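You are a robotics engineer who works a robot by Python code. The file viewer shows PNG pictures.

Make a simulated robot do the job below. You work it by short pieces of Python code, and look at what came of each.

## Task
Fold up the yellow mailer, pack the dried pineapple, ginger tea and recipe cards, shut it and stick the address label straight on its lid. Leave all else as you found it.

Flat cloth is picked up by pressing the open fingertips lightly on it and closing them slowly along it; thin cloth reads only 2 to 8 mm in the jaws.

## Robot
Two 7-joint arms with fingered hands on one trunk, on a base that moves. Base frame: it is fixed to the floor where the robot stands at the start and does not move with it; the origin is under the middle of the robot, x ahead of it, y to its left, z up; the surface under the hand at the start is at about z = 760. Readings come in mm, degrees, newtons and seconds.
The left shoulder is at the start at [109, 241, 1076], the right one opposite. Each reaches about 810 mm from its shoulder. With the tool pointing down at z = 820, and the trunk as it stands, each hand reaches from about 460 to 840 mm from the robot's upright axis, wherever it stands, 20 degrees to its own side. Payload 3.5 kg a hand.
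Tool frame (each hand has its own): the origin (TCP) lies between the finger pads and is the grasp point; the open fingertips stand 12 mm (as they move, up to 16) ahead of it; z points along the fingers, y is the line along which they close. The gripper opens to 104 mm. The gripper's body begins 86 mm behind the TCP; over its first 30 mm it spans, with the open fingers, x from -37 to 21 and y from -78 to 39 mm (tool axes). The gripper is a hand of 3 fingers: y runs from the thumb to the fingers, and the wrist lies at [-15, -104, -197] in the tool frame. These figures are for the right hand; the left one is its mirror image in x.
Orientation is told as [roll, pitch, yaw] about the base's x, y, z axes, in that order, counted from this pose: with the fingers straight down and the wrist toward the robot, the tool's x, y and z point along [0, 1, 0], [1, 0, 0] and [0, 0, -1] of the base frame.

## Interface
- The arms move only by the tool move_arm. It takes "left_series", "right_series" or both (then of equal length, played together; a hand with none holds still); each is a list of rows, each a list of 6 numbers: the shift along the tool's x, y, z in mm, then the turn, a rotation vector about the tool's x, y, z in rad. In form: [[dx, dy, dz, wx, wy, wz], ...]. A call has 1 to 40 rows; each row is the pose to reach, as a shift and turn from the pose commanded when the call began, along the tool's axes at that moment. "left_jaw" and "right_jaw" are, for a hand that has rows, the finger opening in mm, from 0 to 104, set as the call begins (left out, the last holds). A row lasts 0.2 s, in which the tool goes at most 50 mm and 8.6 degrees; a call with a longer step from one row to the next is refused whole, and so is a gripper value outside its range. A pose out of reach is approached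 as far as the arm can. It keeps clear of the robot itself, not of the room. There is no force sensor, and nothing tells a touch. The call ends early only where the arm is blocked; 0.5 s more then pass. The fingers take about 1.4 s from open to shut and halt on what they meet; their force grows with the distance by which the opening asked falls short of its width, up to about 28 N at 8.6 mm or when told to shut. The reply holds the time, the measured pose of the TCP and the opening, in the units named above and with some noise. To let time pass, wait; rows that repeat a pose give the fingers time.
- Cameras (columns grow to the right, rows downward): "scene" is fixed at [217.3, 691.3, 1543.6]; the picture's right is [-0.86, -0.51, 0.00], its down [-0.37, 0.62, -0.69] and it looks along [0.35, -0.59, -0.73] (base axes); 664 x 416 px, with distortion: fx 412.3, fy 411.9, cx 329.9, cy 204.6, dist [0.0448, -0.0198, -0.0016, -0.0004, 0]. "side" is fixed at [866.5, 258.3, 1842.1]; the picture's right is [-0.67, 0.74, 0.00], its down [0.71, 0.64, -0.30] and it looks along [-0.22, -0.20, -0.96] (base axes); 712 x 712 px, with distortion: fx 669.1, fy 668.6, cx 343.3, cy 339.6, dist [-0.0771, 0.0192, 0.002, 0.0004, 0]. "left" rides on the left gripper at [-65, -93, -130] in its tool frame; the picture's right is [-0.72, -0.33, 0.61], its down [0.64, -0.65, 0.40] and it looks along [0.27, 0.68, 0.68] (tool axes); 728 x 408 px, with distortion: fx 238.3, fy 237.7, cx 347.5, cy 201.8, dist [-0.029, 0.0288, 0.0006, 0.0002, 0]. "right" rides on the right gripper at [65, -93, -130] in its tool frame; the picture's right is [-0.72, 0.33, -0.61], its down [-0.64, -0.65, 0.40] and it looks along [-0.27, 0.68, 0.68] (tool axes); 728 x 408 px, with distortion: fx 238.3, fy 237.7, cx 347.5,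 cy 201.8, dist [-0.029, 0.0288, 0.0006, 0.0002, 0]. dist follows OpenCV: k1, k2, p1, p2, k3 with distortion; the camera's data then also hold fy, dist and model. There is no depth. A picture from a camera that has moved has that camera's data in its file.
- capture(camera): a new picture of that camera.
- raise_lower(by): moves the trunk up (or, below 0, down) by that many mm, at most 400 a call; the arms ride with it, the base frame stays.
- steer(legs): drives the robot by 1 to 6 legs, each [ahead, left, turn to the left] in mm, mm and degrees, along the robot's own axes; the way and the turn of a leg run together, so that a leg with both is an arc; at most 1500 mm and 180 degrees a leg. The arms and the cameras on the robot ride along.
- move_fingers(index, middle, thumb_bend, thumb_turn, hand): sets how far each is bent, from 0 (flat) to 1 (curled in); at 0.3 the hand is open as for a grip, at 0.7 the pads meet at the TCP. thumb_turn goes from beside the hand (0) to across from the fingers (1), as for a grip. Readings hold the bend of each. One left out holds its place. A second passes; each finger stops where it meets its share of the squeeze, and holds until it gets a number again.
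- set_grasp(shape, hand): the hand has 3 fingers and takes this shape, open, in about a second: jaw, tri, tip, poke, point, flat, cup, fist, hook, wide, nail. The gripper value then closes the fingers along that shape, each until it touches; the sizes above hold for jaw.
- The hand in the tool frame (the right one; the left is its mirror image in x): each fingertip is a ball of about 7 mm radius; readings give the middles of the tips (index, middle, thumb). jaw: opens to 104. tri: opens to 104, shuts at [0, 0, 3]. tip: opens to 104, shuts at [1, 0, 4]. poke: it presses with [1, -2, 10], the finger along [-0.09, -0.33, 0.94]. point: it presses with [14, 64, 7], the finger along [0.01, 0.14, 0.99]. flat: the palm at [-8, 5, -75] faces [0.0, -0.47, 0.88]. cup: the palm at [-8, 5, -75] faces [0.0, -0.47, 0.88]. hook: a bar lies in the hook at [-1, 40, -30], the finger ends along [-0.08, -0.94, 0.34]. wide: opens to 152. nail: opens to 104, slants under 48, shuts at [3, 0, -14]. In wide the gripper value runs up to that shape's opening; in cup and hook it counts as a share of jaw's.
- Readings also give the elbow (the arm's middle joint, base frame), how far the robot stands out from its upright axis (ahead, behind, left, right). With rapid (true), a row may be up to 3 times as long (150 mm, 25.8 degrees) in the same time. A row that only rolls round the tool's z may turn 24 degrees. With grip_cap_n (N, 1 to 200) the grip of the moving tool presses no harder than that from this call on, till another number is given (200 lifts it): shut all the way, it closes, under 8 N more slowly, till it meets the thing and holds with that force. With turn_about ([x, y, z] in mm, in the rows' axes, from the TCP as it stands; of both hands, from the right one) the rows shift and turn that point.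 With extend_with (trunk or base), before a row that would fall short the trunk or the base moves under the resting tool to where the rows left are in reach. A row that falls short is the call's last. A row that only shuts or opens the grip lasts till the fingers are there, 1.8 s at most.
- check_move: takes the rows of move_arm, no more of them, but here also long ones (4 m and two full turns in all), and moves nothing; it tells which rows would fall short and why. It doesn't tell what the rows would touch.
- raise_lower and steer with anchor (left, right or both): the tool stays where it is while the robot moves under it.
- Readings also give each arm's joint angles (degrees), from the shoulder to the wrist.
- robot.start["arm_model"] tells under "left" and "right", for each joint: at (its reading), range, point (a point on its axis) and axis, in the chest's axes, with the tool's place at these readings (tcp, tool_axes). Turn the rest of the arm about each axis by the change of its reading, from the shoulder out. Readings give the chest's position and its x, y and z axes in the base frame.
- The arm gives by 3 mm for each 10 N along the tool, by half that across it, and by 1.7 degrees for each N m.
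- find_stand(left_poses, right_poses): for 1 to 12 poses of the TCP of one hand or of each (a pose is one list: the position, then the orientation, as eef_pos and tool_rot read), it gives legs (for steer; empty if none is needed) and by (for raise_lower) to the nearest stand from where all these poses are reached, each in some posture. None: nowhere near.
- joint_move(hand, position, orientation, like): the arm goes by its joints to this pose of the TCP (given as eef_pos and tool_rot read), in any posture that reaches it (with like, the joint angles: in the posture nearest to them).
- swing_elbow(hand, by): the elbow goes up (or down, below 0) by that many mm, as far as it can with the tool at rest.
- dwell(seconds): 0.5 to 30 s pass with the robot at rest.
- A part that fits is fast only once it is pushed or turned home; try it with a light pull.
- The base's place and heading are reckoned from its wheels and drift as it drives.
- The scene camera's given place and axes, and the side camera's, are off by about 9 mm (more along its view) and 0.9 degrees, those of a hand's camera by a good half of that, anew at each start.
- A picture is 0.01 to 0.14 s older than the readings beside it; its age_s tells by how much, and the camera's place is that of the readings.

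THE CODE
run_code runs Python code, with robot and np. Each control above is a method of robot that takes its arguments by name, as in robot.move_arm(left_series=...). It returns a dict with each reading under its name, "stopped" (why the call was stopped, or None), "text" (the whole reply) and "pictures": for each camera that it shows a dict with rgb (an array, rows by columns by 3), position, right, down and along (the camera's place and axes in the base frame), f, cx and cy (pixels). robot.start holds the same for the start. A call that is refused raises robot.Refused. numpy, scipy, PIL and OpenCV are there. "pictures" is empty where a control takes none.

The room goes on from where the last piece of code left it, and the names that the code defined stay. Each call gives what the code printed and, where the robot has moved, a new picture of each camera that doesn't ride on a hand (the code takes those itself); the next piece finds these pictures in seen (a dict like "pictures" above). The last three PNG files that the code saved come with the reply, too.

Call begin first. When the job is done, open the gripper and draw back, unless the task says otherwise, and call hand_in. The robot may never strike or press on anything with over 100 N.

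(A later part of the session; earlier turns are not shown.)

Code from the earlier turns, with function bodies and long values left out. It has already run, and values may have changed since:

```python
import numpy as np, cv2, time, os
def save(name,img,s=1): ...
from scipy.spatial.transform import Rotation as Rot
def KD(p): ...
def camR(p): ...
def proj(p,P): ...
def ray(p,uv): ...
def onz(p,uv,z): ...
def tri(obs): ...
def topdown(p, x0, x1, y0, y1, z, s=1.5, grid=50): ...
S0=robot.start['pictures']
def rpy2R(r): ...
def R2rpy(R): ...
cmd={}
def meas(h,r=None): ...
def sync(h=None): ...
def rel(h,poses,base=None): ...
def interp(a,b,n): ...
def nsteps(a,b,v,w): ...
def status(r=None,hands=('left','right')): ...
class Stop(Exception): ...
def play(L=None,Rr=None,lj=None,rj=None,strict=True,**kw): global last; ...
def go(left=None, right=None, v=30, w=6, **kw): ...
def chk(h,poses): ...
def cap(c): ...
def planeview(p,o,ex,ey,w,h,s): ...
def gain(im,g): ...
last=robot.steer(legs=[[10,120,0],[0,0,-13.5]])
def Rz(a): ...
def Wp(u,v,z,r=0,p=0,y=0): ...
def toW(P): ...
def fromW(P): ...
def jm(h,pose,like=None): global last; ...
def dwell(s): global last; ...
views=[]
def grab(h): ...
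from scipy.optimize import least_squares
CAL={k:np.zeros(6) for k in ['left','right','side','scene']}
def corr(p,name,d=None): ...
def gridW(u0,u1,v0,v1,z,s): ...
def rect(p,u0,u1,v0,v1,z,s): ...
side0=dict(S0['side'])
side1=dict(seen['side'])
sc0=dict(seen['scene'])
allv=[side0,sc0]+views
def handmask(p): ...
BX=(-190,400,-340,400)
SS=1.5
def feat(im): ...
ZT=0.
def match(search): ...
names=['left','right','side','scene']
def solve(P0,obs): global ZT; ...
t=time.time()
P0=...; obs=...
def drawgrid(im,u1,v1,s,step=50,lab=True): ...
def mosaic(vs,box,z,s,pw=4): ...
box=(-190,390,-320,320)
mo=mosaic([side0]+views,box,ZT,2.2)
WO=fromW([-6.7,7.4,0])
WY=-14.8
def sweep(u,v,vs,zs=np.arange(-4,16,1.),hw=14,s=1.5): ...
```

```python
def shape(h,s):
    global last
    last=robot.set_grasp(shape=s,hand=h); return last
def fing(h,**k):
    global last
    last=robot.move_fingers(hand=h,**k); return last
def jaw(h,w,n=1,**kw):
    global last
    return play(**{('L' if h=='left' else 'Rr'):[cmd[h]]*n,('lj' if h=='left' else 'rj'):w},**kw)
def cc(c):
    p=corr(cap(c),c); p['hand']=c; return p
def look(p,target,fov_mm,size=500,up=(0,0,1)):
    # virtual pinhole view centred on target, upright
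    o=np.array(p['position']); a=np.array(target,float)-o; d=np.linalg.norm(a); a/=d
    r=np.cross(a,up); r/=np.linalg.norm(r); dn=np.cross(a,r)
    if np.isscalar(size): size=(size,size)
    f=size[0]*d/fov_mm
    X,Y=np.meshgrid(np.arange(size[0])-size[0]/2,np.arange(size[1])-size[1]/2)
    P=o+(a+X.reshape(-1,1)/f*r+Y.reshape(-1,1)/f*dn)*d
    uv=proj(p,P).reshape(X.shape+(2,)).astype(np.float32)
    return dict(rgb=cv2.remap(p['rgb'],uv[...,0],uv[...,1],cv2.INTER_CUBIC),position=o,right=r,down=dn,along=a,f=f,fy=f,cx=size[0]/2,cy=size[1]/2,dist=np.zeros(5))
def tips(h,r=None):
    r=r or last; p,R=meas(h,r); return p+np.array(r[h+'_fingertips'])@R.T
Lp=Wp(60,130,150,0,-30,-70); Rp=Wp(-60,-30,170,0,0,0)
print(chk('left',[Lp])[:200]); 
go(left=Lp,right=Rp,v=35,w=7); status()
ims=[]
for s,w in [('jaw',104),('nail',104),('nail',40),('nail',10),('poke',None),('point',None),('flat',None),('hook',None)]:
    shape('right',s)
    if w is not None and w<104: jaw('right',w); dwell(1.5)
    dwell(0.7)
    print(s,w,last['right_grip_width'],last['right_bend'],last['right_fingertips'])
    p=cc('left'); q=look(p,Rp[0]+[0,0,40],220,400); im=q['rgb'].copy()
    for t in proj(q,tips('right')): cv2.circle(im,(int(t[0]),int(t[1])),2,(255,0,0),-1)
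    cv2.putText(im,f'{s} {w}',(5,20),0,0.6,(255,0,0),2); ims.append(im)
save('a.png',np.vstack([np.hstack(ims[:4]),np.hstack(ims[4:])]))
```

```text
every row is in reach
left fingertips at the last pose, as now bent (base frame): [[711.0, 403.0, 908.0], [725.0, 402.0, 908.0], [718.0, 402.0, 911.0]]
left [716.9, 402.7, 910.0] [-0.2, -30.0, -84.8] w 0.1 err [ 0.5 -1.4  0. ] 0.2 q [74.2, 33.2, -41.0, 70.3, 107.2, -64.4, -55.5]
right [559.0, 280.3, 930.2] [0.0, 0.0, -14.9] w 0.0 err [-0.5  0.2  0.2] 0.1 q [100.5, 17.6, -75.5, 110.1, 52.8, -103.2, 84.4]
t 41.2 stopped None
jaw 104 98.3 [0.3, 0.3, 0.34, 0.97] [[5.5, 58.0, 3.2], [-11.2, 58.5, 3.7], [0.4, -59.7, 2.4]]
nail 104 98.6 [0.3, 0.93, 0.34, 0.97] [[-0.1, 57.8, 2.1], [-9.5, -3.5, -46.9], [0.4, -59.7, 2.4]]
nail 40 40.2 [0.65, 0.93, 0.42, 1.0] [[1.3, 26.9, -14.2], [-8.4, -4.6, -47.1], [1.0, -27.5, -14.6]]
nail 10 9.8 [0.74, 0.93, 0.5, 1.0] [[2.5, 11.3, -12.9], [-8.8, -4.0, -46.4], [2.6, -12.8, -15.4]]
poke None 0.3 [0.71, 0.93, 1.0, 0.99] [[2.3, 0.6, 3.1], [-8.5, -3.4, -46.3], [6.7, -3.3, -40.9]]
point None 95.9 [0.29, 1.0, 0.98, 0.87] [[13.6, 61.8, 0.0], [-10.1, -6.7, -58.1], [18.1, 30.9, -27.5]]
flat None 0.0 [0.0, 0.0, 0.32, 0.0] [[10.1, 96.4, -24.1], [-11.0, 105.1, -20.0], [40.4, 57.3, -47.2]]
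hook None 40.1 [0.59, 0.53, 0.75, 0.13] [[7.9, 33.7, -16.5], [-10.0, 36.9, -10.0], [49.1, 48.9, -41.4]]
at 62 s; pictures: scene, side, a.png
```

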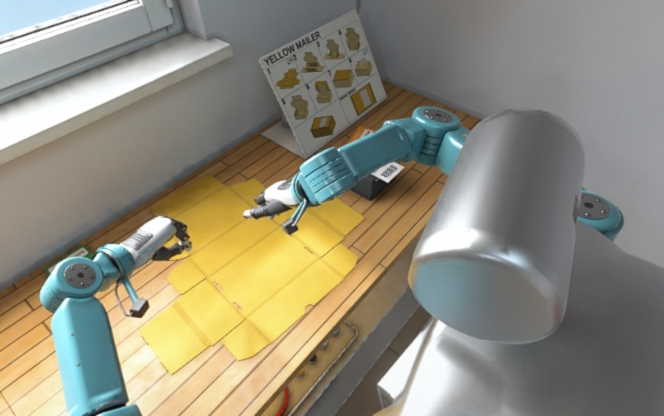

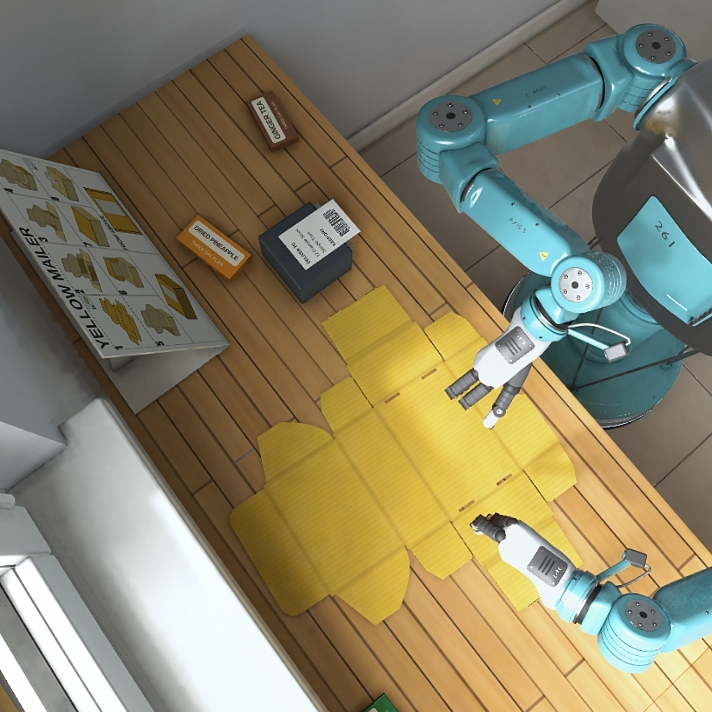

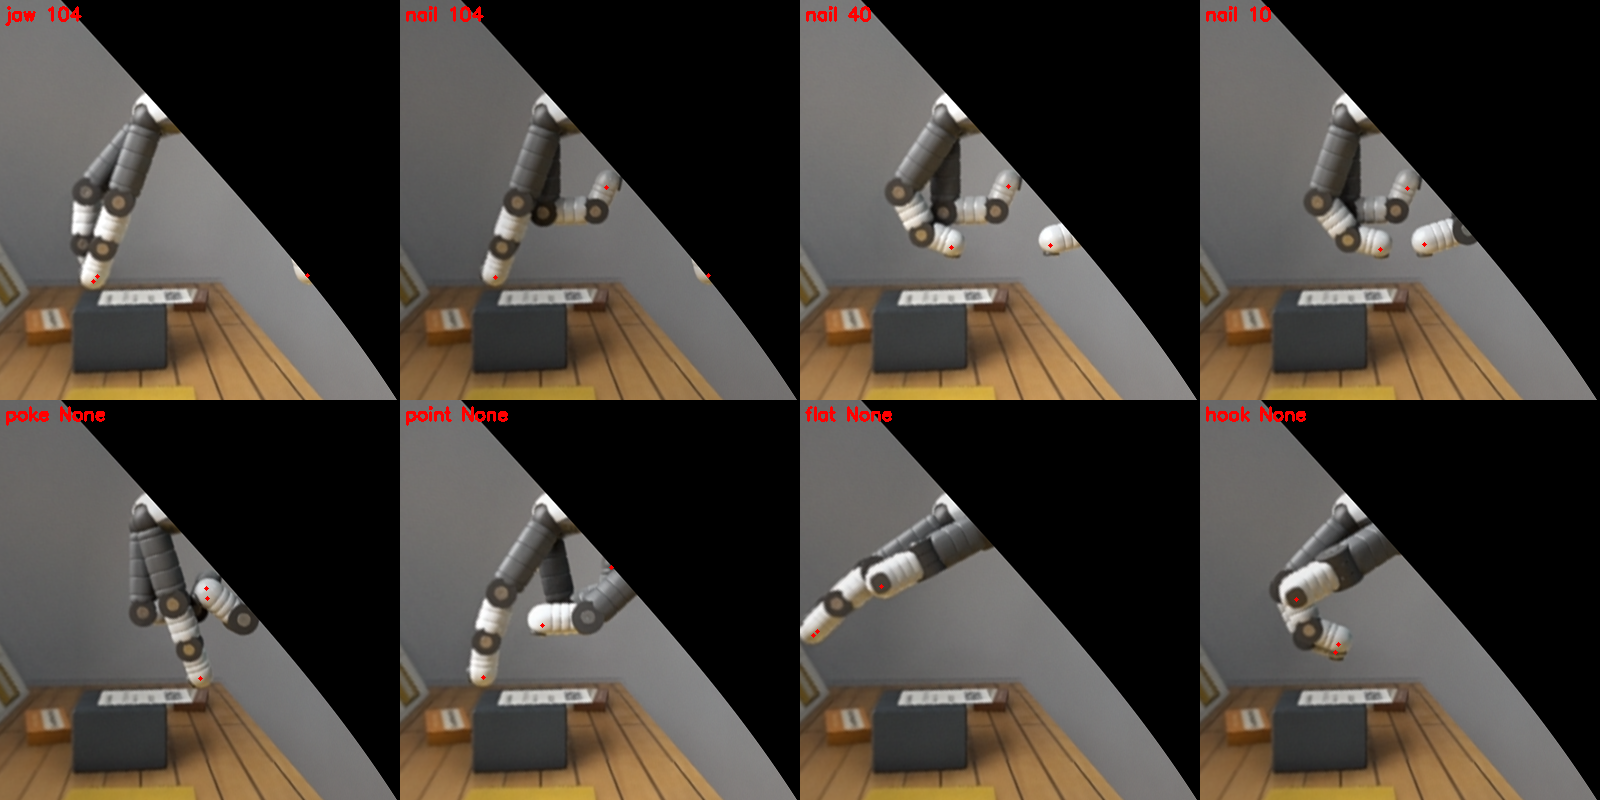

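```python
shape('right','nail'); jaw('right',30); 
Rp=Wp(-62,120,185,0,0,0)
go(right=Rp,v=25); dwell(1.5); status()
ims=[]
for w in (46,25,8):
    jaw('right',w); dwell(1.5)
    print(w,last['right_grip_width'],last['right_bend'],last['right_fingertips'])
    p=cc('left'); q=look(p,tips('right')[0],80,500); im=q['rgb'].copy()
    for t in proj(q,tips('right')): cv2.circle(im,(int(t[0]),int(t[1])),2,(255,0,0),-1)
    ims.append(gain(im,1.2))
save('a.png',np.hstack(ims))
go(right=Wp(-60,-30,170,0,0,0),v=30)
shape('right','jaw'); dwell(1)
FT=[]
for b in (0,0.1,0.2,0.3,0.4,0.5,0.6,0.7):
    fing('right',index=b,middle=b,thumb_bend=b); dwell(0.8); FT.append((b,last['right_bend'],last['right_fingertips'])); print(FT[-1])
fing('right',thumb_bend=0.2); 
for b in (0.8,0.9,1.0):
    fing('right',index=b,middle=b); dwell(0.8); FT.append((b,last['right_bend'],last['right_fingertips'])); print(FT[-1])
```

```text
left [716.5, 404.2, 909.5] [0.0, -30.0, -84.7] w 0.1 err [ 0.1  0.1 -0.5] 0.1 q [73.9, 33.2, -41.1, 70.1, 107.1, -64.3, -55.8]
right [594.5, 426.0, 945.1] [-0.1, 0.1, -14.8] w 30.0 err [-1.4  0.4  0.1] 0.1 q [114.3, -9.5, -87.9, 80.3, 62.5, -92.7, 90.0]
t 68.8 stopped None
46 44.4 [0.61, 0.93, 0.39, 1.0] [[0.8, 30.3, -14.3], [-9.2, -3.7, -47.3], [1.2, -31.2, -14.8]]
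25 25.7 [0.71, 0.93, 0.5, 1.0] [[1.5, 20.0, -14.6], [-9.2, -3.7, -47.3], [2.2, -20.7, -15.6]]
8 8.0 [0.74, 0.93, 0.5, 1.0] [[4.2, 11.0, -13.7], [-9.4, -4.1, -47.7], [3.0, -11.8, -14.7]]
(0, [0.09, 0.0, 0.01, 0.98], [[9.7, 85.2, -12.3], [-10.7, 106.4, -20.0], [-1.9, -78.3, -8.4]])
(0.1, [0.09, 0.1, 0.13, 0.99], [[8.7, 84.8, -12.0], [-11.4, 91.6, -7.2], [-0.9, -74.3, -6.6]])
(0.2, [0.22, 0.2, 0.16, 0.99], [[7.0, 68.9, -2.0], [-11.3, 76.6, -0.3], [-1.7, -67.1, -2.0]])
(0.3, [0.31, 0.3, 0.3, 0.97], [[5.5, 57.3, 2.2], [-11.4, 58.5, 4.6], [0.4, -59.8, 0.6]])
(0.4, [0.4, 0.4, 0.41, 0.97], [[5.7, 45.6, 4.0], [-11.3, 46.4, 4.6], [3.0, -46.7, 2.5]])
(0.5, [0.5, 0.5, 0.49, 0.98], [[6.3, 34.1, 4.6], [-10.9, 33.3, 4.7], [3.5, -34.5, 2.6]])
(0.6, [0.6, 0.59, 0.6, 0.98], [[5.8, 20.1, 4.0], [-11.4, 20.1, 3.6], [5.1, -21.9, 2.8]])
(0.7, [0.7, 0.69, 0.69, 0.99], [[6.1, 6.4, 4.2], [-11.2, 8.4, 3.4], [6.3, -9.6, 3.6]])
(0.8, [0.8, 0.8, 0.26, 0.99], [[5.2, -11.5, -13.6], [-10.0, -8.4, -16.7], [-0.2, -67.5, -2.3]])
(0.9, [0.9, 0.9, 0.26, 0.99], [[4.4, -15.9, -37.7], [-9.0, -14.3, -38.6], [-0.2, -67.5, -2.3]])
(1.0, [1.0, 1.0, 0.27, 0.99], [[5.6, -6.0, -58.8], [-9.7, -6.9, -56.8], [-0.2, -67.5, -2.3]])
at 102 s; pictures: scene, side, a.png
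```

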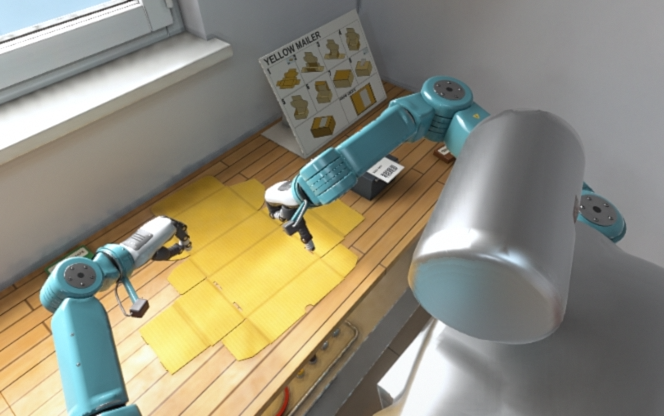

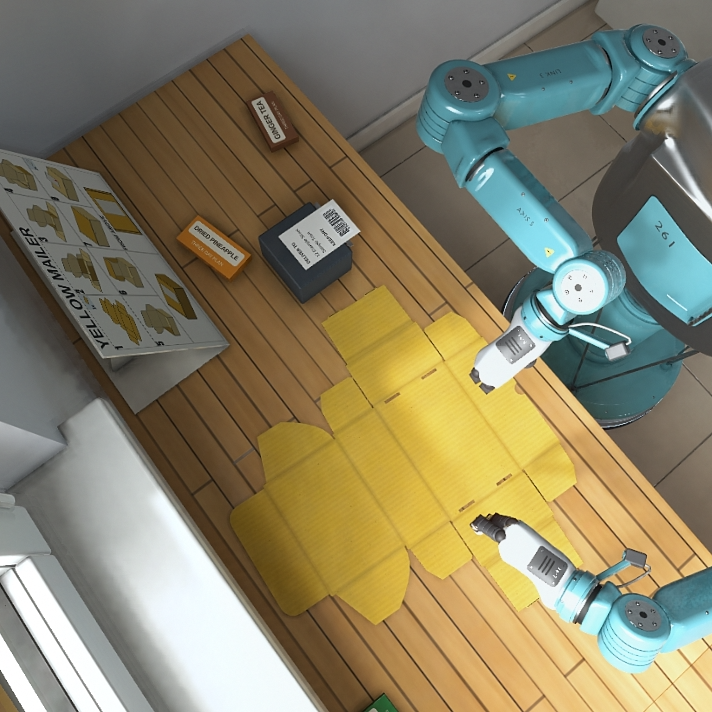

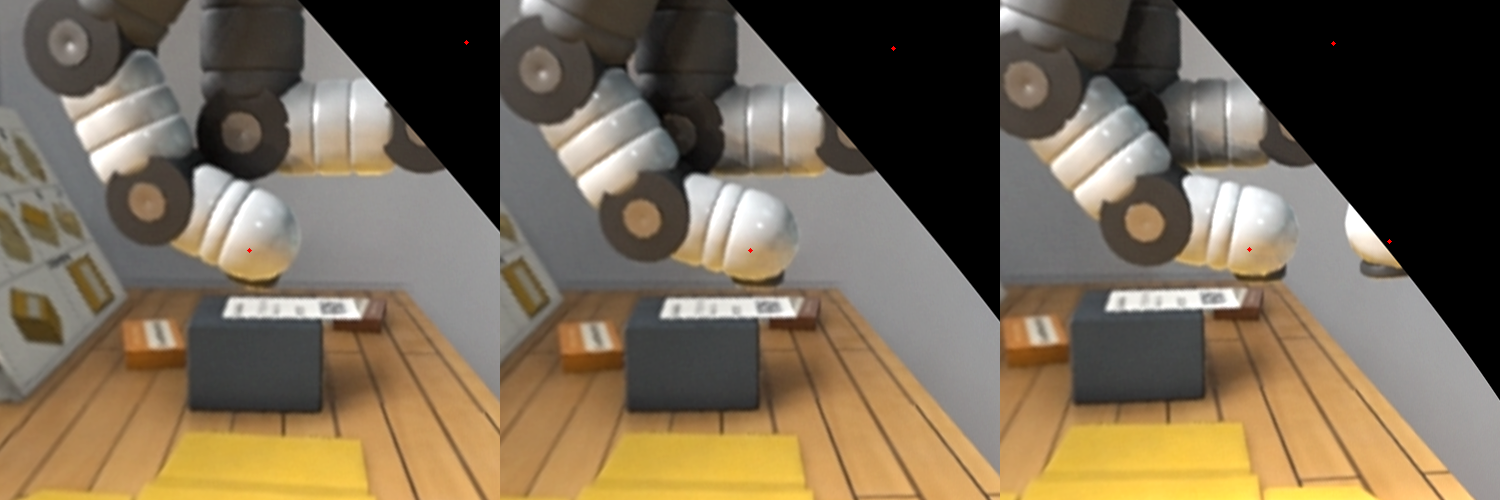

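```python
def Wt(tip,off,r=0,p=0,y=0):
    R=Rz(WY)@rpy2R([r,p,y]); return (fromW(tip)-R@np.array(off,float),R)
def tipsW(h): return toW(tips(h))
def avg(h,n=4):
    A=[];B=[];C=[]
    for i in range(n):
        dwell(0.5); A.append(tipsW(h)); B.append(toW(meas(h)[0])); C.append(last[h+'_fingertips'])
    return np.mean(A,0),np.mean(B,0),np.mean(C,0)
def st(h):
    p,R=meas(h); print(h,'tips',np.round(tipsW(h),1).tolist(),'err',np.round(Rz(WY).T@(p-cmd[h][0]),1),round(np.degrees(Rot.from_matrix(R@cmd[h][1].T).magnitude()),1),'loc',last[h+'_fingertips'],'w',last[h+'_grip_width'])
shape('left','poke'); dwell(1.5); print(last['left_fingertips'])
PKL=np.array([-2,0.6,3.1])
go(right=Wp(-100,-120,170,0,0,0))
def probe(h,u,v,off,ori,zs):
    go(**{h:Wt((u,v,30),off,*ori)})
    for z in zs:
        go(**{h:Wt((u,v,z),off,*ori)},v=6); a,b,c=avg(h,2)
        print(z,'tip',np.round(a[0],1),'tcp err',np.round(b-toW(cmd[h][0]),1),'loc',np.round(c[0],1))
    go(**{h:Wt((u,v,30),off,*ori)},v=10)
go(left=Wt((120,215,60),PKL,0,-15,-60))
probe('left',120,215,PKL,(0,-15,-60),[16,13,11.5,10,8.5,7,5.5])
go(left=Wt((20,70,40),PKL,0,-15,-60))
probe('left',20,70,PKL,(0,-15,-60),[16,14.5,13,11.5,10,8.5,7])
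status()
```

```text
[[-3.7, -1.8, 1.9], [9.1, -2.9, -47.1], [-6.5, -3.3, -41.0]]
16 tip [119.9 213.8  16.2] tcp err [ 1.1 -0.6  0.6] loc [-3.3  0.4  3.4]
13 tip [119.7 215.4  12.6] tcp err [ 0.9  0.9 -0. ] loc [-3.3  0.4  3.4]
11.5 tip [119.7 214.5  12.6] tcp err [0.9 0.  1.4] loc [-3.3  0.4  3.4]
10 tip [119.2 214.8  11.2] tcp err [0.4 0.3 1.6] loc [-3.3  0.4  3.4]
8.5 tip [119.6 215.    9.3] tcp err [0.8 0.5 1.2] loc [-3.3  0.4  3.4]
7 tip [118.7 214.9   7. ] tcp err [-0.1  0.4  0.4] loc [-3.3  0.4  3.4]
5.5 tip [118.7 216.4   7.2] tcp err [-0.8  1.5  1.2] loc [-2.4  0.6  2.5]
16 tip [18.7 71.2 16.3] tcp err [-0.9  1.3 -0.3] loc [-2.4  0.6  2.5]
14.5 tip [19.3 69.9 15. ] tcp err [-0.3 -0.1 -0. ] loc [-2.4  0.6  2.5]
13 tip [20.4 70.8 13.4] tcp err [ 0.8  0.8 -0.1] loc [-2.4  0.6  2.5]
11.5 tip [19.7 69.6 11.4] tcp err [ 0.1 -0.3 -0.7] loc [-2.4  0.6  2.5]
10 tip [18.9 71.  11. ] tcp err [-0.7  1.1  0.5] loc [-2.4  0.6  2.5]
8.5 tip [19.2 71.1  9.8] tcp err [-0.4  0.2  1.1] loc [-1.9 -0.3  2.7]
7 tip [19.3 70.5  9.2] tcp err [-0.1 -0.2  2.8] loc [-2.2 -0.4  3.4]
left [664.1, 359.2, 792.0] [0.1, -14.9, -74.8] w 0.1 err [ 0.1  1.  -0.8] 0.1 q [68.5, 33.8, -57.4, 87.0, 79.7, -49.2, -25.3]
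right [496.2, 204.4, 932.1] [-0.1, 0.0, -14.8] w 69.1 err [-1.7  1.1  2.1] 0.1 q [113.5, 37.7, -87.9, 129.5, 63.4, -93.1, 92.0]
t 136.2 stopped None
at 136 s; pictures: scene, side
```

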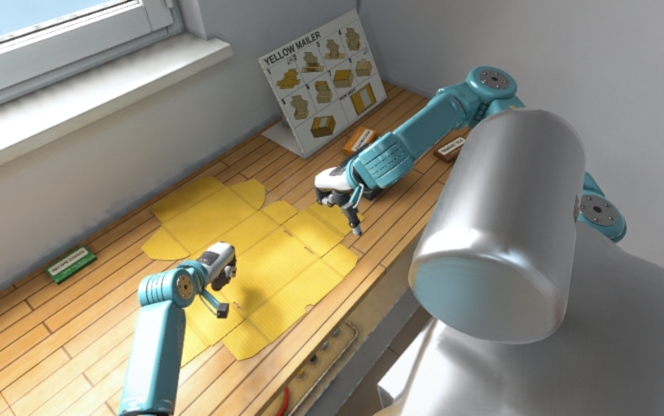

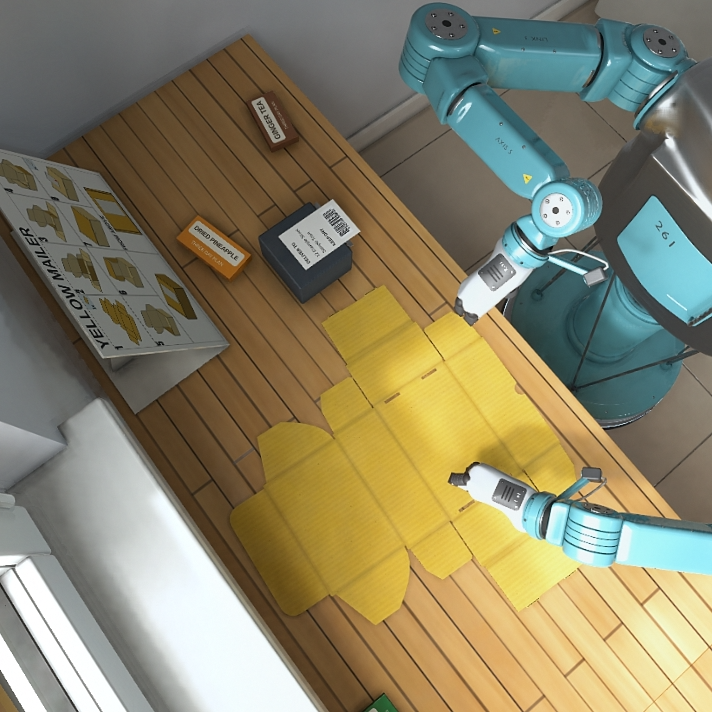

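```python
import inspect
def solve2(P0,obs,zt):
    global ZT
    ZT=zt
    vi=obs[:,0].astype(int); k=obs[:,1].astype(int); cnt=np.bincount(k); keep=cnt[k]>=3; obs=obs[keep]; vi=vi[keep]; k=k[keep]
    sc=np.array([1,1,1,.001,.001,.001])
    def res(x,full=False):
        Q=np.zeros((len(obs),2)); W_=np.zeros(len(obs))
        for i,p in enumerate(allv):
            m=vi==i
            if not m.any(): continue
            n=names.index(p['hand']); pc=corr(p,None,x[6*n:6*n+6]*sc)
            X=onz(pc,obs[m,2:],760+zt); Q[m]=toW(X)[:,:2]
            dd=np.linalg.norm(X-pc['position'],axis=1); W_[m]=1/(0.6+dd/p['f']*0.4*dd/(pc['position'][2]-760))
        w2=W_**2*rw
        M=np.c_[np.bincount(k,Q[:,0]*w2),np.bincount(k,Q[:,1]*w2)]/np.maximum(np.bincount(k,w2),1e-9)[:,None]
        e=(Q-M[k])
        if full: return e,W_
        return np.r_[(e*(W_*np.sqrt(rw))[:,None]).ravel(),x/np.tile([5,5,5,10,10,10],4)/np.repeat([1,1,2,2],6)]
    x=np.concatenate([CAL[n]/sc for n in names]); rw=np.ones(len(obs))
    for it in range(5):
        x=least_squares(res,x).x; e,W_=res(x,True); rw=1/(1+(np.linalg.norm(e,axis=1)*W_/1.5)**2)
    for n,nm in enumerate(names): CAL[nm]=x[6*n:6*n+6]*sc
    print({n:np.round(CAL[n]*[1,1,1,57.3,57.3,57.3],2).tolist() for n in names},np.median(np.linalg.norm(e,axis=1)))
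solve2(P0,obs,2.3)
mo=mosaic([side0]+views,(-240,100,-300,300),2.5,2.2); save('m.png',drawgrid(mo,100,300,2.2))
HO=(0,-15,-90)
go(left=[Wt((0,45,30),PKL,*HO)]); go(left=Wt((0,45,6.5),PKL,*HO),v=8); st('left')
shape('right','nail'); jaw('right',46); dwell(2); st('right')
fing('right',index=1.0); dwell(1); st('right')
```

```text
{'left': [3.13, -1.5, 9.7, -0.19, 0.07, 0.02], 'right': [1.16, 5.42, -7.41, 0.05, -0.4, -0.45], 'side': [7.13, 3.46, 0.47, 0.4, -0.73, -0.06], 'scene': [-1.91, -2.14, -8.94, -0.2, -0.56, -0.89]} 0.9230668930386923
left tips [[0.7, 45.3, 11.1], [11.8, 61.4, 58.2], [-3.8, 60.1, 52.2]] err [ 0.8 -0.1  4.2] 0.1 loc [[-2.1, 0.3, 2.6], [9.1, -2.9, -47.1], [-6.5, -3.3, -41.0]] w 0.1
right tips [[-71.7, -118.9, 186.2], [-105.2, -128.7, 219.7], [-133.4, -118.8, 186.6]] err [-2.3  0.7  2.2] 0.1 loc [[0.3, 30.6, -14.0], [-9.5, -2.9, -47.5], [0.4, -31.1, -14.4]] w 46.2
right tips [[-109.2, -114.5, 228.1], [-105.1, -128.7, 219.6], [-133.3, -118.8, 186.5]] err [-2.2  0.8  2.1] 0.1 loc [[4.6, -7.0, -56.0], [-9.5, -2.9, -47.5], [0.4, -31.1, -14.4]] w 33.3
at 145 s; pictures: scene, side, m.png
```

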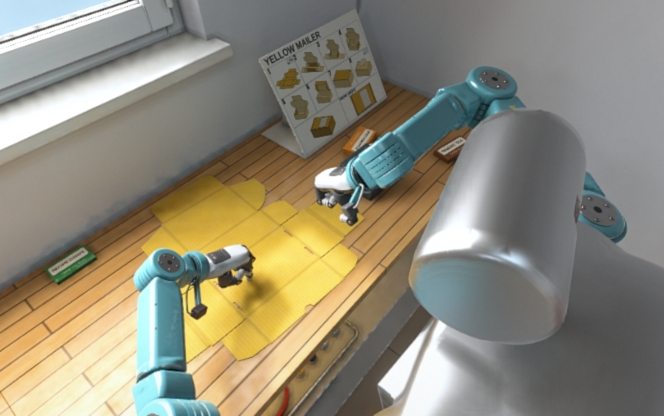

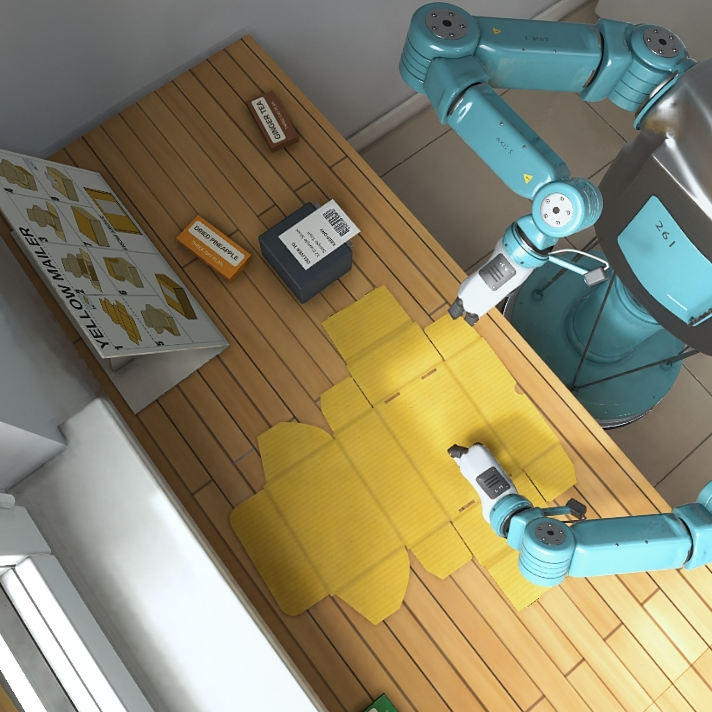

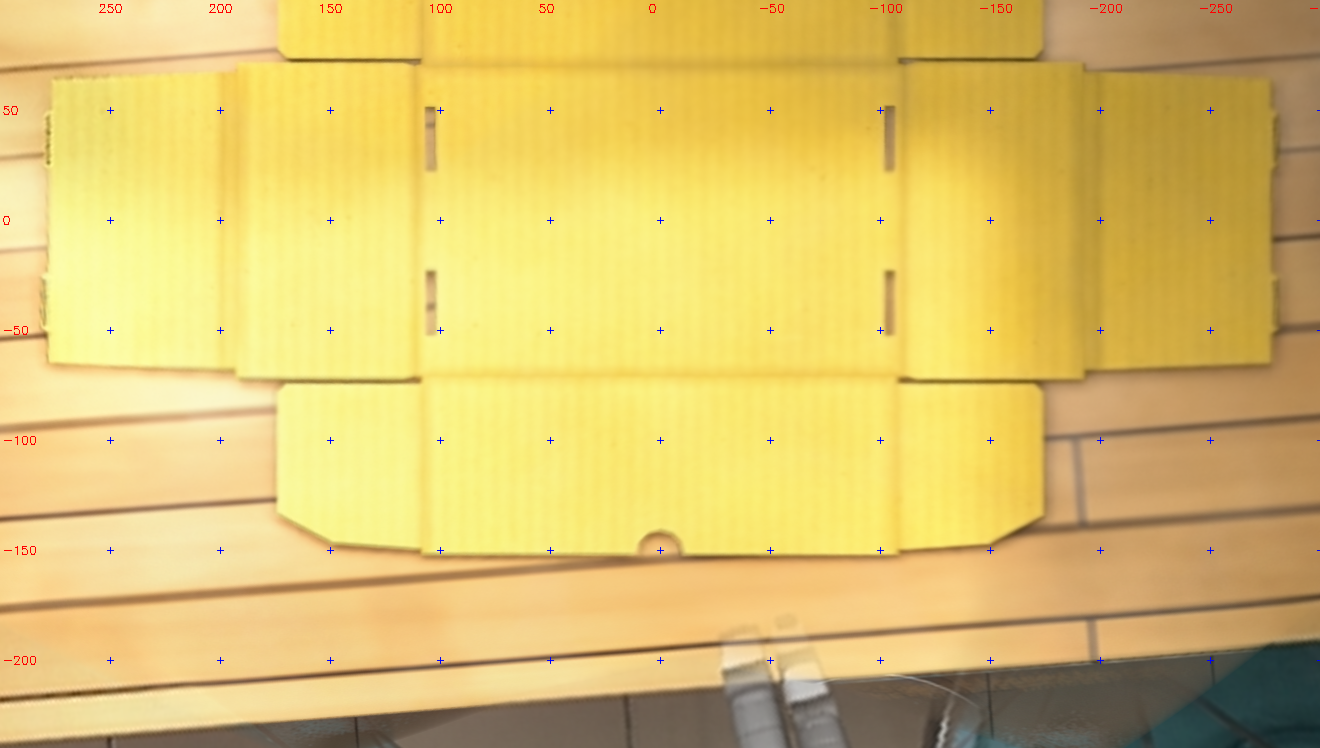

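```python
THR=np.array([0.4,-31.1,-14.4])
def wz(h,z=None):
    pass
def mark(q,pts,c=(255,0,0)):
    im=q['rgb']
    for t in proj(q,pts):
        if abs(t[0])<5000: cv2.circle(im,(int(round(t[0])),int(round(t[1]))),2,c,-1)
    return im
ori=(0,0,15)
P1=Wt((-170,35,60),THR,*ori); P2=Wt((-170,35,14),THR,*ori)
print(chk('right',[P1,P2])[:300])
go(right=[P1,P2],v=20); st('right')
for z in (11,9,7.5,6):
    go(right=Wt((-170,35,z),THR,*ori),v=5); dwell(0.5); st('right')
p=cc('left'); q=look(p,fromW((-160,35,10)),120,500)
p2=cc('right'); q2=look(p2,fromW((-160,35,10)),120,500)
save('a.png',np.hstack([mark(q,tips('right')),mark(q2,tips('right'))]))
```

```text
every row is in reach
right fingertips at the last pose, as now bent (base frame): [[493.0, 377.0, 816.0], [497.0, 363.0, 807.0], [469.0, 373.0, 775.0]]
right tips [[-148.5, 47.7, 57.0], [-141.7, 33.3, 46.5], [-171.7, 35.6, 13.5]] err [-1.7  0.7 -0.6] 0.2 loc [[6.1, -5.8, -58.0], [-9.5, -2.9, -47.5], [0.4, -31.1, -14.4]] w 35.7
right tips [[-148.1, 47.3, 56.4], [-141.3, 33.0, 45.9], [-171.3, 35.3, 12.9]] err [-1.3  0.3  1.8] 0.2 loc [[6.1, -5.8, -58.0], [-9.5, -2.9, -47.5], [0.4, -31.1, -14.4]] w 35.7
right tips [[-149.2, 46.3, 53.1], [-142.4, 32.0, 42.6], [-172.3, 34.3, 9.6]] err [-2.4 -0.7  0.5] 0.2 loc [[6.1, -5.8, -58.0], [-9.5, -2.9, -47.5], [0.4, -31.1, -14.4]] w 35.7
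right tips [[-148.7, 48.0, 51.9], [-141.9, 33.7, 41.4], [-171.9, 36.0, 8.4]] err [-1.9  1.   0.8] 0.2 loc [[6.1, -5.8, -58.0], [-9.5, -2.9, -47.5], [0.4, -31.1, -14.4]] w 35.7
right tips [[-148.6, 48.4, 51.5], [-141.8, 34.1, 41.0], [-172.5, 36.6, 8.6]] err [-1.8  1.4  1.9] 0.2 loc [[6.1, -5.8, -58.0], [-9.5, -2.9, -47.5], [0.9, -31.8, -15.0]] w 35.6
at 153 s; pictures: scene, side, a.png
```

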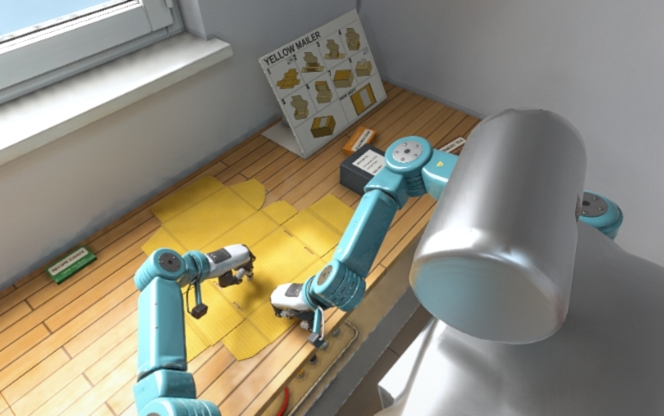

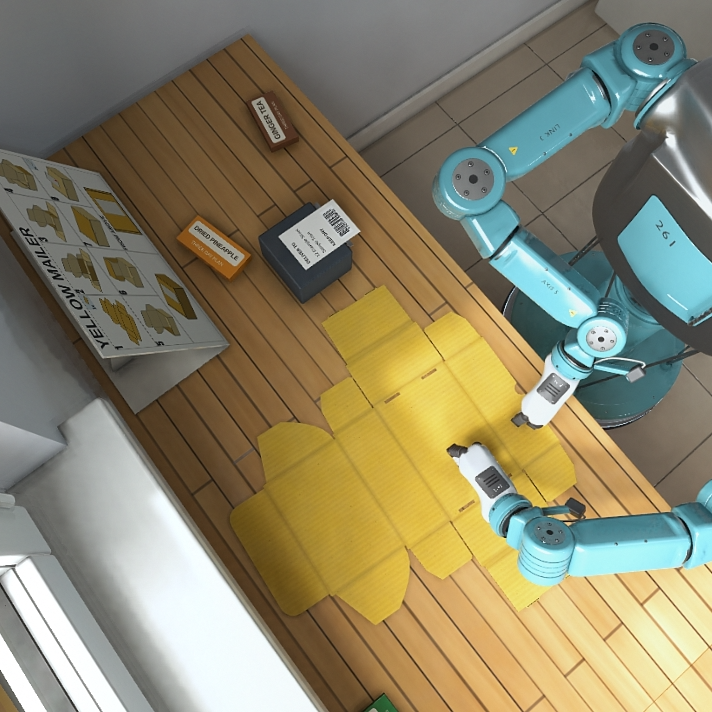

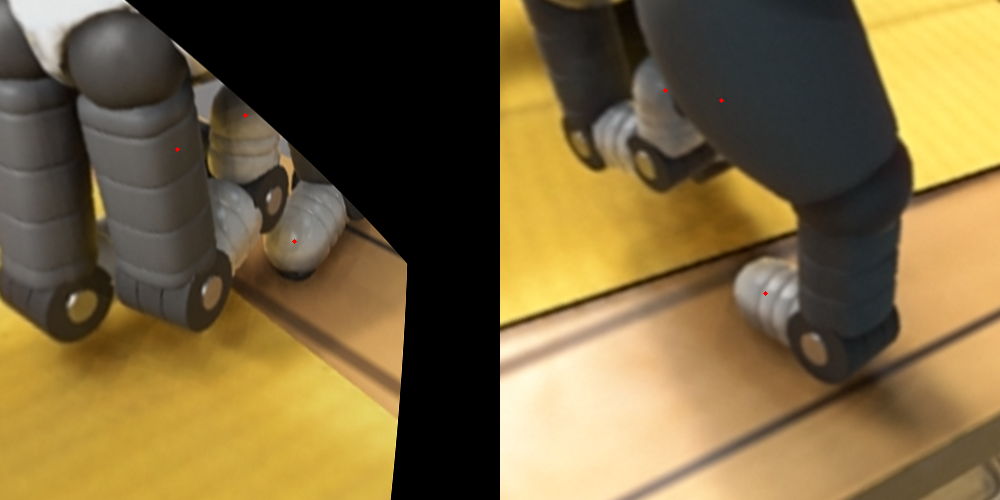

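```python
ims=[]
for u in (-158,-154,-150,-146):
    go(right=Wt((u,35,7),THR,*ori),v=4); dwell(0.5); st('right')
    p2=cc('right'); q2=look(p2,fromW((-152,35,8)),80,400); ims.append(mark(q2,tips('right')))
st('left')
save('a.png',np.hstack(ims))
```

```text
right tips [[-137.0, 48.9, 51.3], [-130.2, 34.5, 40.8], [-160.9, 37.1, 8.4]] err [-2.1  1.8  0.7] 0.2 loc [[6.1, -5.8, -58.0], [-9.5, -2.9, -47.5], [0.9, -31.8, -15.0]] w 35.9
right tips [[-133.5, 48.8, 51.8], [-126.8, 34.5, 41.3], [-158.7, 37.8, 8.1]] err [-2.8  1.8  1.2] 0.3 loc [[6.1, -5.8, -58.0], [-9.5, -2.9, -47.5], [1.9, -32.7, -14.1]] w 36.2
right tips [[-129.3, 48.4, 51.9], [-122.5, 34.1, 41.3], [-154.5, 37.5, 8.1]] err [-2.7  1.4  1.2] 0.4 loc [[6.1, -5.8, -58.0], [-9.5, -2.9, -47.5], [1.9, -32.7, -14.1]] w 36.7
right tips [[-125.9, 47.8, 52.1], [-119.2, 33.5, 41.5], [-151.1, 36.8, 8.3]] err [-3.3  0.9  1.4] 0.5 loc [[6.1, -5.8, -58.0], [-9.5, -2.9, -47.5], [1.9, -32.7, -14.1]] w 37.0
left tips [[0.3, 46.3, 8.6], [11.3, 62.0, 56.9], [-3.2, 60.8, 50.9]] err [0.3 0.5 2.9] 0.2 loc [[-2.0, -0.4, 3.6], [9.1, -2.9, -47.1], [-5.4, -3.4, -41.0]] w 0.1
at 159 s; pictures: scene, side, a.png
```

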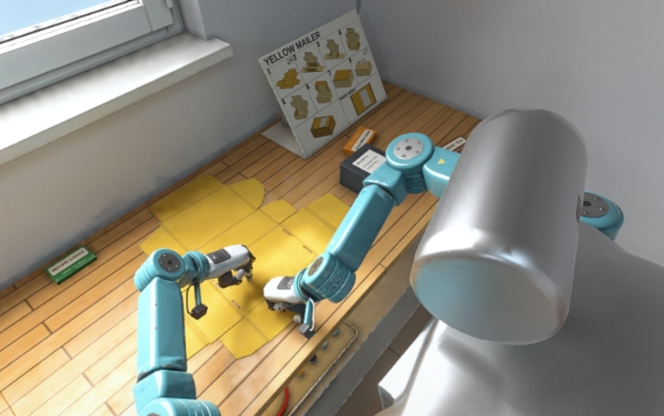

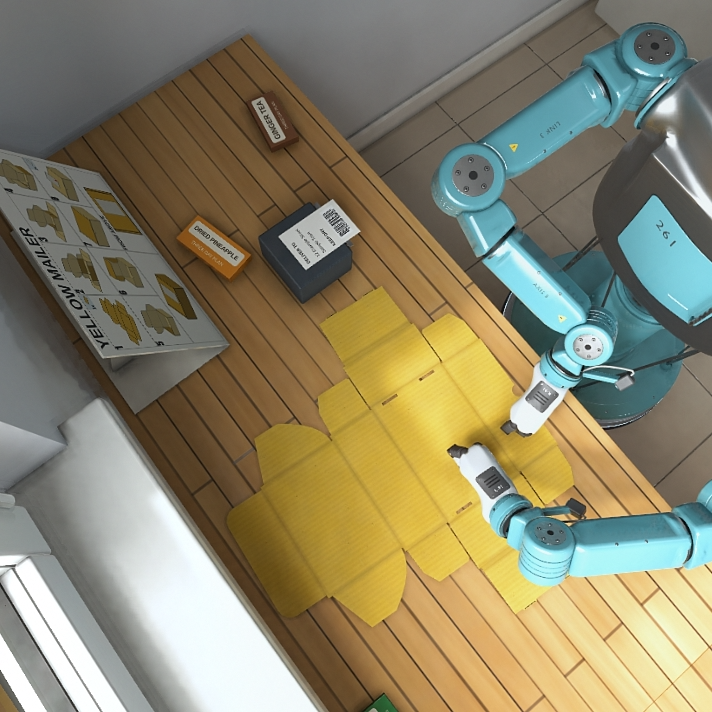

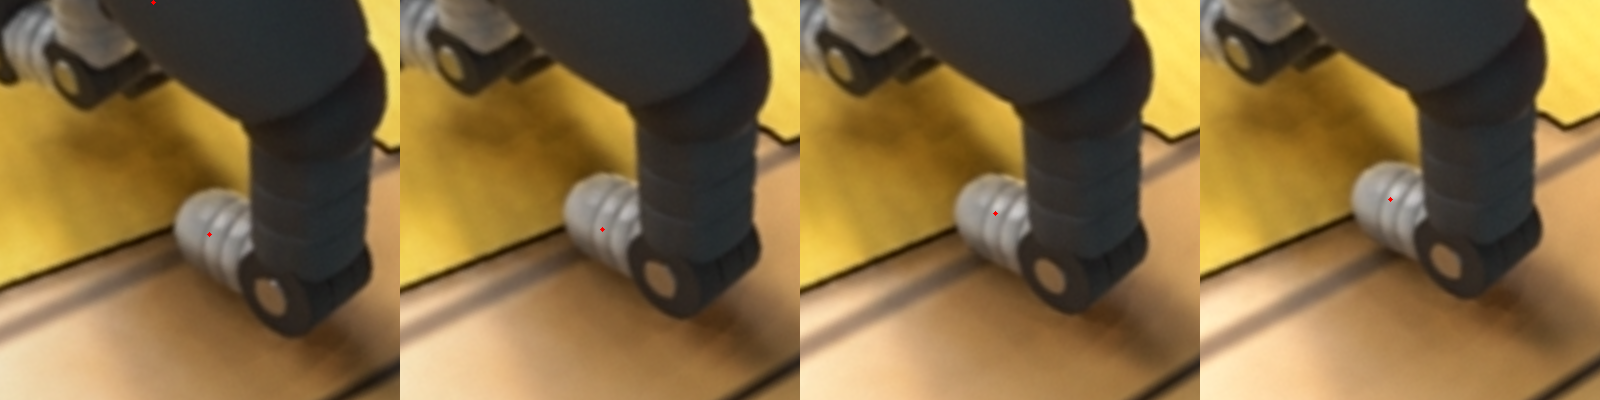

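```python
go(left=Wt((0,45,5),PKL,*HO),v=4); st('left')
ims=[]
for u,z in ((-145,10),(-144.5,14),(-143.5,20),(-141,28)):
    go(right=Wt((u,35,z),THR,*ori),v=2); dwell(0.5); st('right')
    p2=cc('right'); q2=look(p2,tips('right')[2],80,400); ims.append(mark(q2,tips('right')))
st('left')
save('a.png',np.hstack(ims))
```

```text
left tips [[0.6, 44.2, 9.1], [11.8, 62.3, 55.9], [-2.7, 61.1, 49.9]] err [0.7 0.7 3.4] 0.2 loc [[-2.2, 2.2, 2.8], [9.1, -2.9, -47.1], [-5.4, -3.4, -41.0]] w 0.1
right tips [[-124.5, 46.9, 54.3], [-117.8, 32.5, 43.8], [-149.7, 35.9, 10.6]] err [-2.8 -0.2  0.7] 0.3 loc [[6.1, -5.8, -58.0], [-9.5, -2.9, -47.5], [1.9, -32.7, -14.1]] w 37.0
right tips [[-124.1, 48.1, 56.9], [-117.3, 33.8, 46.4], [-149.2, 37.1, 13.1]] err [-2.8  1.1 -0.7] 0.2 loc [[6.1, -5.8, -58.0], [-9.5, -2.9, -47.5], [1.9, -32.7, -14.1]] w 37.3
right tips [[-121.0, 46.3, 63.9], [-114.2, 32.1, 53.4], [-143.9, 35.1, 19.9]] err [-0.6 -0.4  0.3] 0.3 loc [[6.1, -5.8, -58.0], [-9.5, -2.9, -47.5], [0.9, -30.8, -13.9]] w 36.2
right tips [[-119.6, 47.3, 72.8], [-112.8, 33.1, 62.3], [-142.5, 36.0, 28.8]] err [-1.7  0.6  1.2] 0.3 loc [[6.1, -5.8, -58.0], [-9.5, -2.9, -47.5], [0.9, -30.8, -13.9]] w 36.2
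left tips [[0.9, 42.1, 9.2], [12.0, 61.3, 56.6], [-2.5, 60.2, 50.6]] err [ 1.  -0.2  4.1] 0.3 loc [[-2.1, 3.2, 3.7], [9.1, -2.9, -47.1], [-5.4, -3.4, -41.0]] w 0.1
at 166 s; pictures: scene, side, a.png
```

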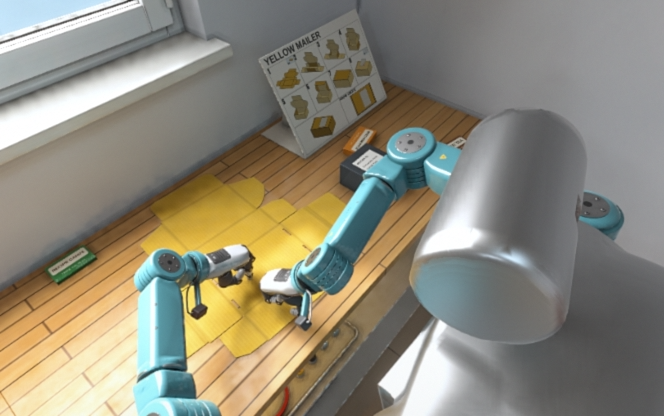

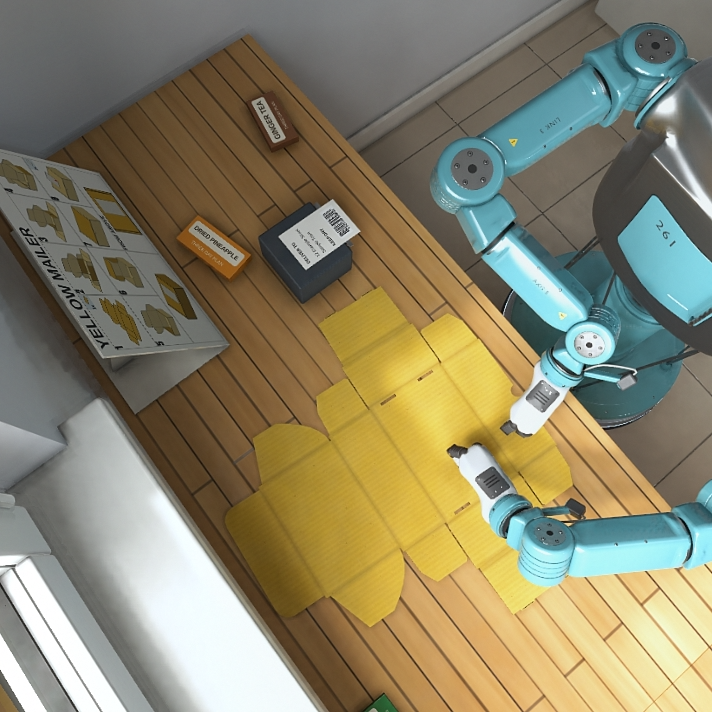

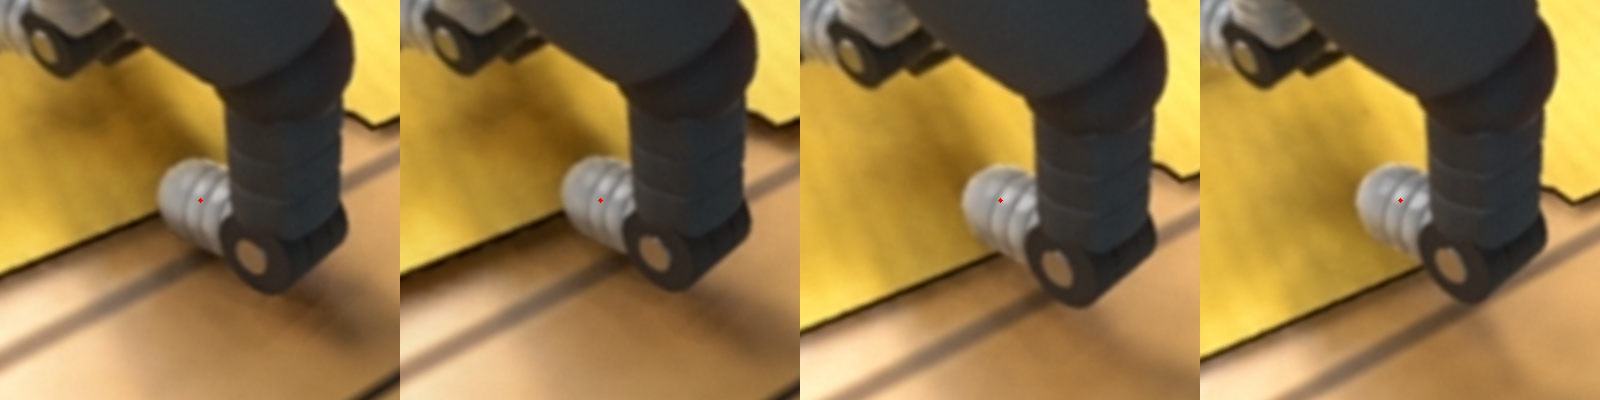

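```python
go(left=Wt((0,100,90),PKL,0,-15,-70),right=Wt((-140,-80,110),THR,*ori),v=20)
def mir(P): return [(u,-v) for u,v in P]
PAN={}
def addp(n,par,h0,out,poly): PAN[n]=dict(par=par,h0=np.array([*h0,0.]),ax=np.cross([*out,0.],[0,0,1.]),poly=np.array([(u,v,0.) for u,v in poly]))
addp('base',None,(0,0),(1,0),[(-71,-111),(71,-111),(71,111),(-71,111)])
addp('F','base',(-71,0),(-1,0),[(-71,-108),(-71,108),(-151.5,108),(-151.5,10),(-141,0),(-151.5,-10),(-151.5,-108)])
addp('B','base',(71,0),(1,0),[(71,-108),(151,-108),(151,108),(71,108)])
addp('lid','B',(151,0),(1,0),[(151,-99),(288,-99),(288,99),(151,99)])
addp('tuck','lid',(288,0),(1,0),[(288,-95),(343,-94),(356,-88),(362,-75),(362,75),(356,88),(343,94),(288,95)])
for s,n in ((1,'L'),(-1,'R')):
    m=(lambda P:P) if s>0 else mir
    addp('eF'+n,'F',(0,108*s),(0,s),m([(-74,108),(-74,170),(-78,174),(-133,174),(-146,150),(-149,108)]))
    addp('eB'+n,'B',(0,108*s),(0,s),m([(74,108),(74,170),(78,174),(133,174),(146,150),(149,108)]))
    addp('d'+n,'lid',(0,99*s),(0,s),m([(152,99),(156,115),(166,132),(187,153),(212,171),(256,171),(281,99)]))
    addp('S'+n,'base',(0,111*s),(0,s),m([(-72,111),(72,111),(72,191.5),(-72,191.5)]))
    addp('T'+n,'S'+n,(0,191.5*s),(0,s),m([(-68,191.5),(68,191.5),(68,199),(-68,199)]))
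    addp('I'+n,'T'+n,(0,199*s),(0,s),m([(-68,199),(68,199),(64.5,277.5),(-64.5,277.5)]))
BOX=dict(u=8.,v=0.,yaw=0.,z=1.3,roll=0.,pitch=0.); ANG={k:0. for k in PAN}
def boxT(B=None):
    B=B or BOX; T=np.eye(4); T[:3,:3]=Rz(WY)@Rot.from_euler('xyz',[B['roll'],B['pitch'],B['yaw']],degrees=True).as_matrix(); T[:3,3]=fromW([B['u'],B['v'],B['z']]); return T
def panT(n,A=None,B=None):
    A=A or ANG; p=PAN[n]
    if p['par'] is None: return boxT(B)
    T=np.eye(4); T[:3,:3]=Rot.from_rotvec(p['ax']*np.radians(A[n])).as_matrix(); T[:3,3]=p['h0']-T[:3,:3]@p['h0']
    return panT(p['par'],A,B)@T
def ppt(n,P,A=None,B=None):
    T=panT(n,A,B); return np.array(P,float)@T[:3,:3].T+T[:3,3]
def overlay(q,A=None,B=None,only=None,c=(255,0,255),im=None):
    im=q['rgb'].copy() if im is None else im
    for n in (only or PAN):
        P=PAN[n]['poly']; P=np.vstack([P,P[:1]]); Q=np.vstack([np.linspace(P[i],P[i+1],max(2,int(np.linalg.norm(P[i]-P[i+1])/5)),endpoint=False) for i in range(len(P)-1)])
        for t in proj(q,ppt(n,Q,A,B)):
            if 0<=t[0]<im.shape[1] and 0<=t[1]<im.shape[0]: cv2.circle(im,(int(round(t[0])),int(round(t[1]))),1,c,-1)
    return im
def yellow(rgb):
    f=cv2.GaussianBlur(rgb.astype(np.float32),(0,0),0.7); return ((f[...,1]-f[...,2])-0.9*(f[...,0]-f[...,1]))/(f[...,1]+20)
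def outline(A,B,only):
    # free edges only: (panel, point, outward normal) in flat coordinates
    from matplotlib.path import Path
    out=[]
    for n in only:
        P=PAN[n]['poly'][:,:2]; c=P.mean(0)
        for i in range(len(P)):
            a,b=P[i],P[(i+1)%len(P)]; L=np.linalg.norm(b-a)
            if L<20: continue
            nn=np.array([(b-a)[1],-(b-a)[0]])/L
            if nn@((a+b)/2-c)<0: nn=-nn
            for t in np.arange(5,L-4,6.):
                x=a+(b-a)*t/L
                if any(cv2.pointPolygonTest(PAN[m]['poly'][:,:2].astype(np.float32),tuple(map(float,x+nn*6)),False)>=0 for m in PAN): continue
                out.append((n,np.r_[x,0],np.r_[nn,0]))
    return out
def outline(A,B,only):
    out=[]
    for n in only:
        P=PAN[n]['poly'][:,:2]; c=P.mean(0)
        for i in range(len(P)):
            a,b=P[i],P[(i+1)%len(P)]; L=np.linalg.norm(b-a)
            if L<20: continue
            nn=np.array([(b-a)[1],-(b-a)[0]])/L
            if nn@((a+b)/2-c)<0: nn=-nn
            for t in np.arange(5,L-4,6.):
                x=a+(b-a)*t/L
                if any(cv2.pointPolygonTest(PAN[m]['poly'][:,:2].astype(np.float32),tuple(map(float,x+nn*6)),False)>=0 for m in PAN): continue
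                out.append((n,np.r_[x,0],np.r_[nn,0]))
    return out
from scipy.ndimage import map_coordinates
def fit(pics,keys=('u','v','yaw'),only=None,rng=(14,7,4),thr=0.05):
    O=outline(ANG,BOX,only or list(PAN)); nm=np.array([o[0] for o in O]); X=np.array([o[1] for o in O]); N=np.array([o[2] for o in O])
    def pts(x,Xf):
        A=dict(ANG);B=dict(BOX)
        for k,val in zip(keys,x): (B if k in B else A)[k]=val
        Y=np.zeros_like(Xf)
        for n in set(nm): Y[nm==n]=ppt(n,Xf[nm==n],A,B)
        return Y
    x=np.array([(BOX if k in BOX else ANG)[k] for k in keys],float); Ys=[yellow(p['rgb']) for p in pics]; Tn=np.cross(N,[0,0,1.])
    for r in rng:
        D=[]
        for p,Y in zip(pics,Ys):
            a=proj(p,pts(x,X)); t=proj(p,pts(x,X+Tn))-a; n2=np.c_[t[:,1],-t[:,0]]; n2/=np.linalg.norm(n2,axis=1)[:,None]+1e-9
            sg=np.sign(((proj(p,pts(x,X+N))-a)*n2).sum(1)); n2*=sg[:,None]
            scl=np.linalg.norm(pts(x,X)-p['position'],axis=1)/p['f']
            ss=np.linspace(-r,r,int(r*4)+1)[None,:]/scl[:,None]
            S=a[:,None]+n2[:,None]*ss[...,None]
            f=lambda S:map_coordinates(Y,[S[...,1],S[...,0]],order=1,cval=np.nan)
            vin=f(S-n2[:,None]*1.5); vout=f(S+n2[:,None]*1.5); g=np.nan_to_num(np.where(vout>-0.02,vin-vout,0),nan=-1)
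            j=g.argmax(1); ok=(g.max(1)>thr)&(j>0)&(j<g.shape[1]-1)
            if p.get('hand') in('left','right'): ok&=map_coordinates(handmask(p),[a[:,1],a[:,0]],order=0)>0
            D.append((p,S[np.arange(len(j)),j],n2,ok,scl))
        def res(x):
            Y=pts(x,X); return np.concatenate([(((proj(p,Y)-m)*n2).sum(1))[ok] for p,m,n2,ok,scl in D]+[(x-x0)*0.02])
        x0=x.copy(); s=least_squares(res,x,loss='cauchy',f_scale=0.8 if r<8 else 2); x=s.x
    for k,val in zip(keys,x): (BOX if k in BOX else ANG)[k]=float(val)
    print('fit',dict(zip(keys,np.round(x,1).tolist())),'n',[int(d[3].sum()) for d in D],'med px',round(float(np.median(abs(s.fun))),2))
sd=cc('side'); fit([sd])
q=look(sd,fromW((80,0,0)),640,800,up=Rz(WY)@[1,0,0]); save('a.png',overlay(q))
```

```text
fit {'u': 6.9, 'v': -1.3, 'yaw': -0.3} n [271] med px 0.31
at 168 s; pictures: scene, side, a.png
```

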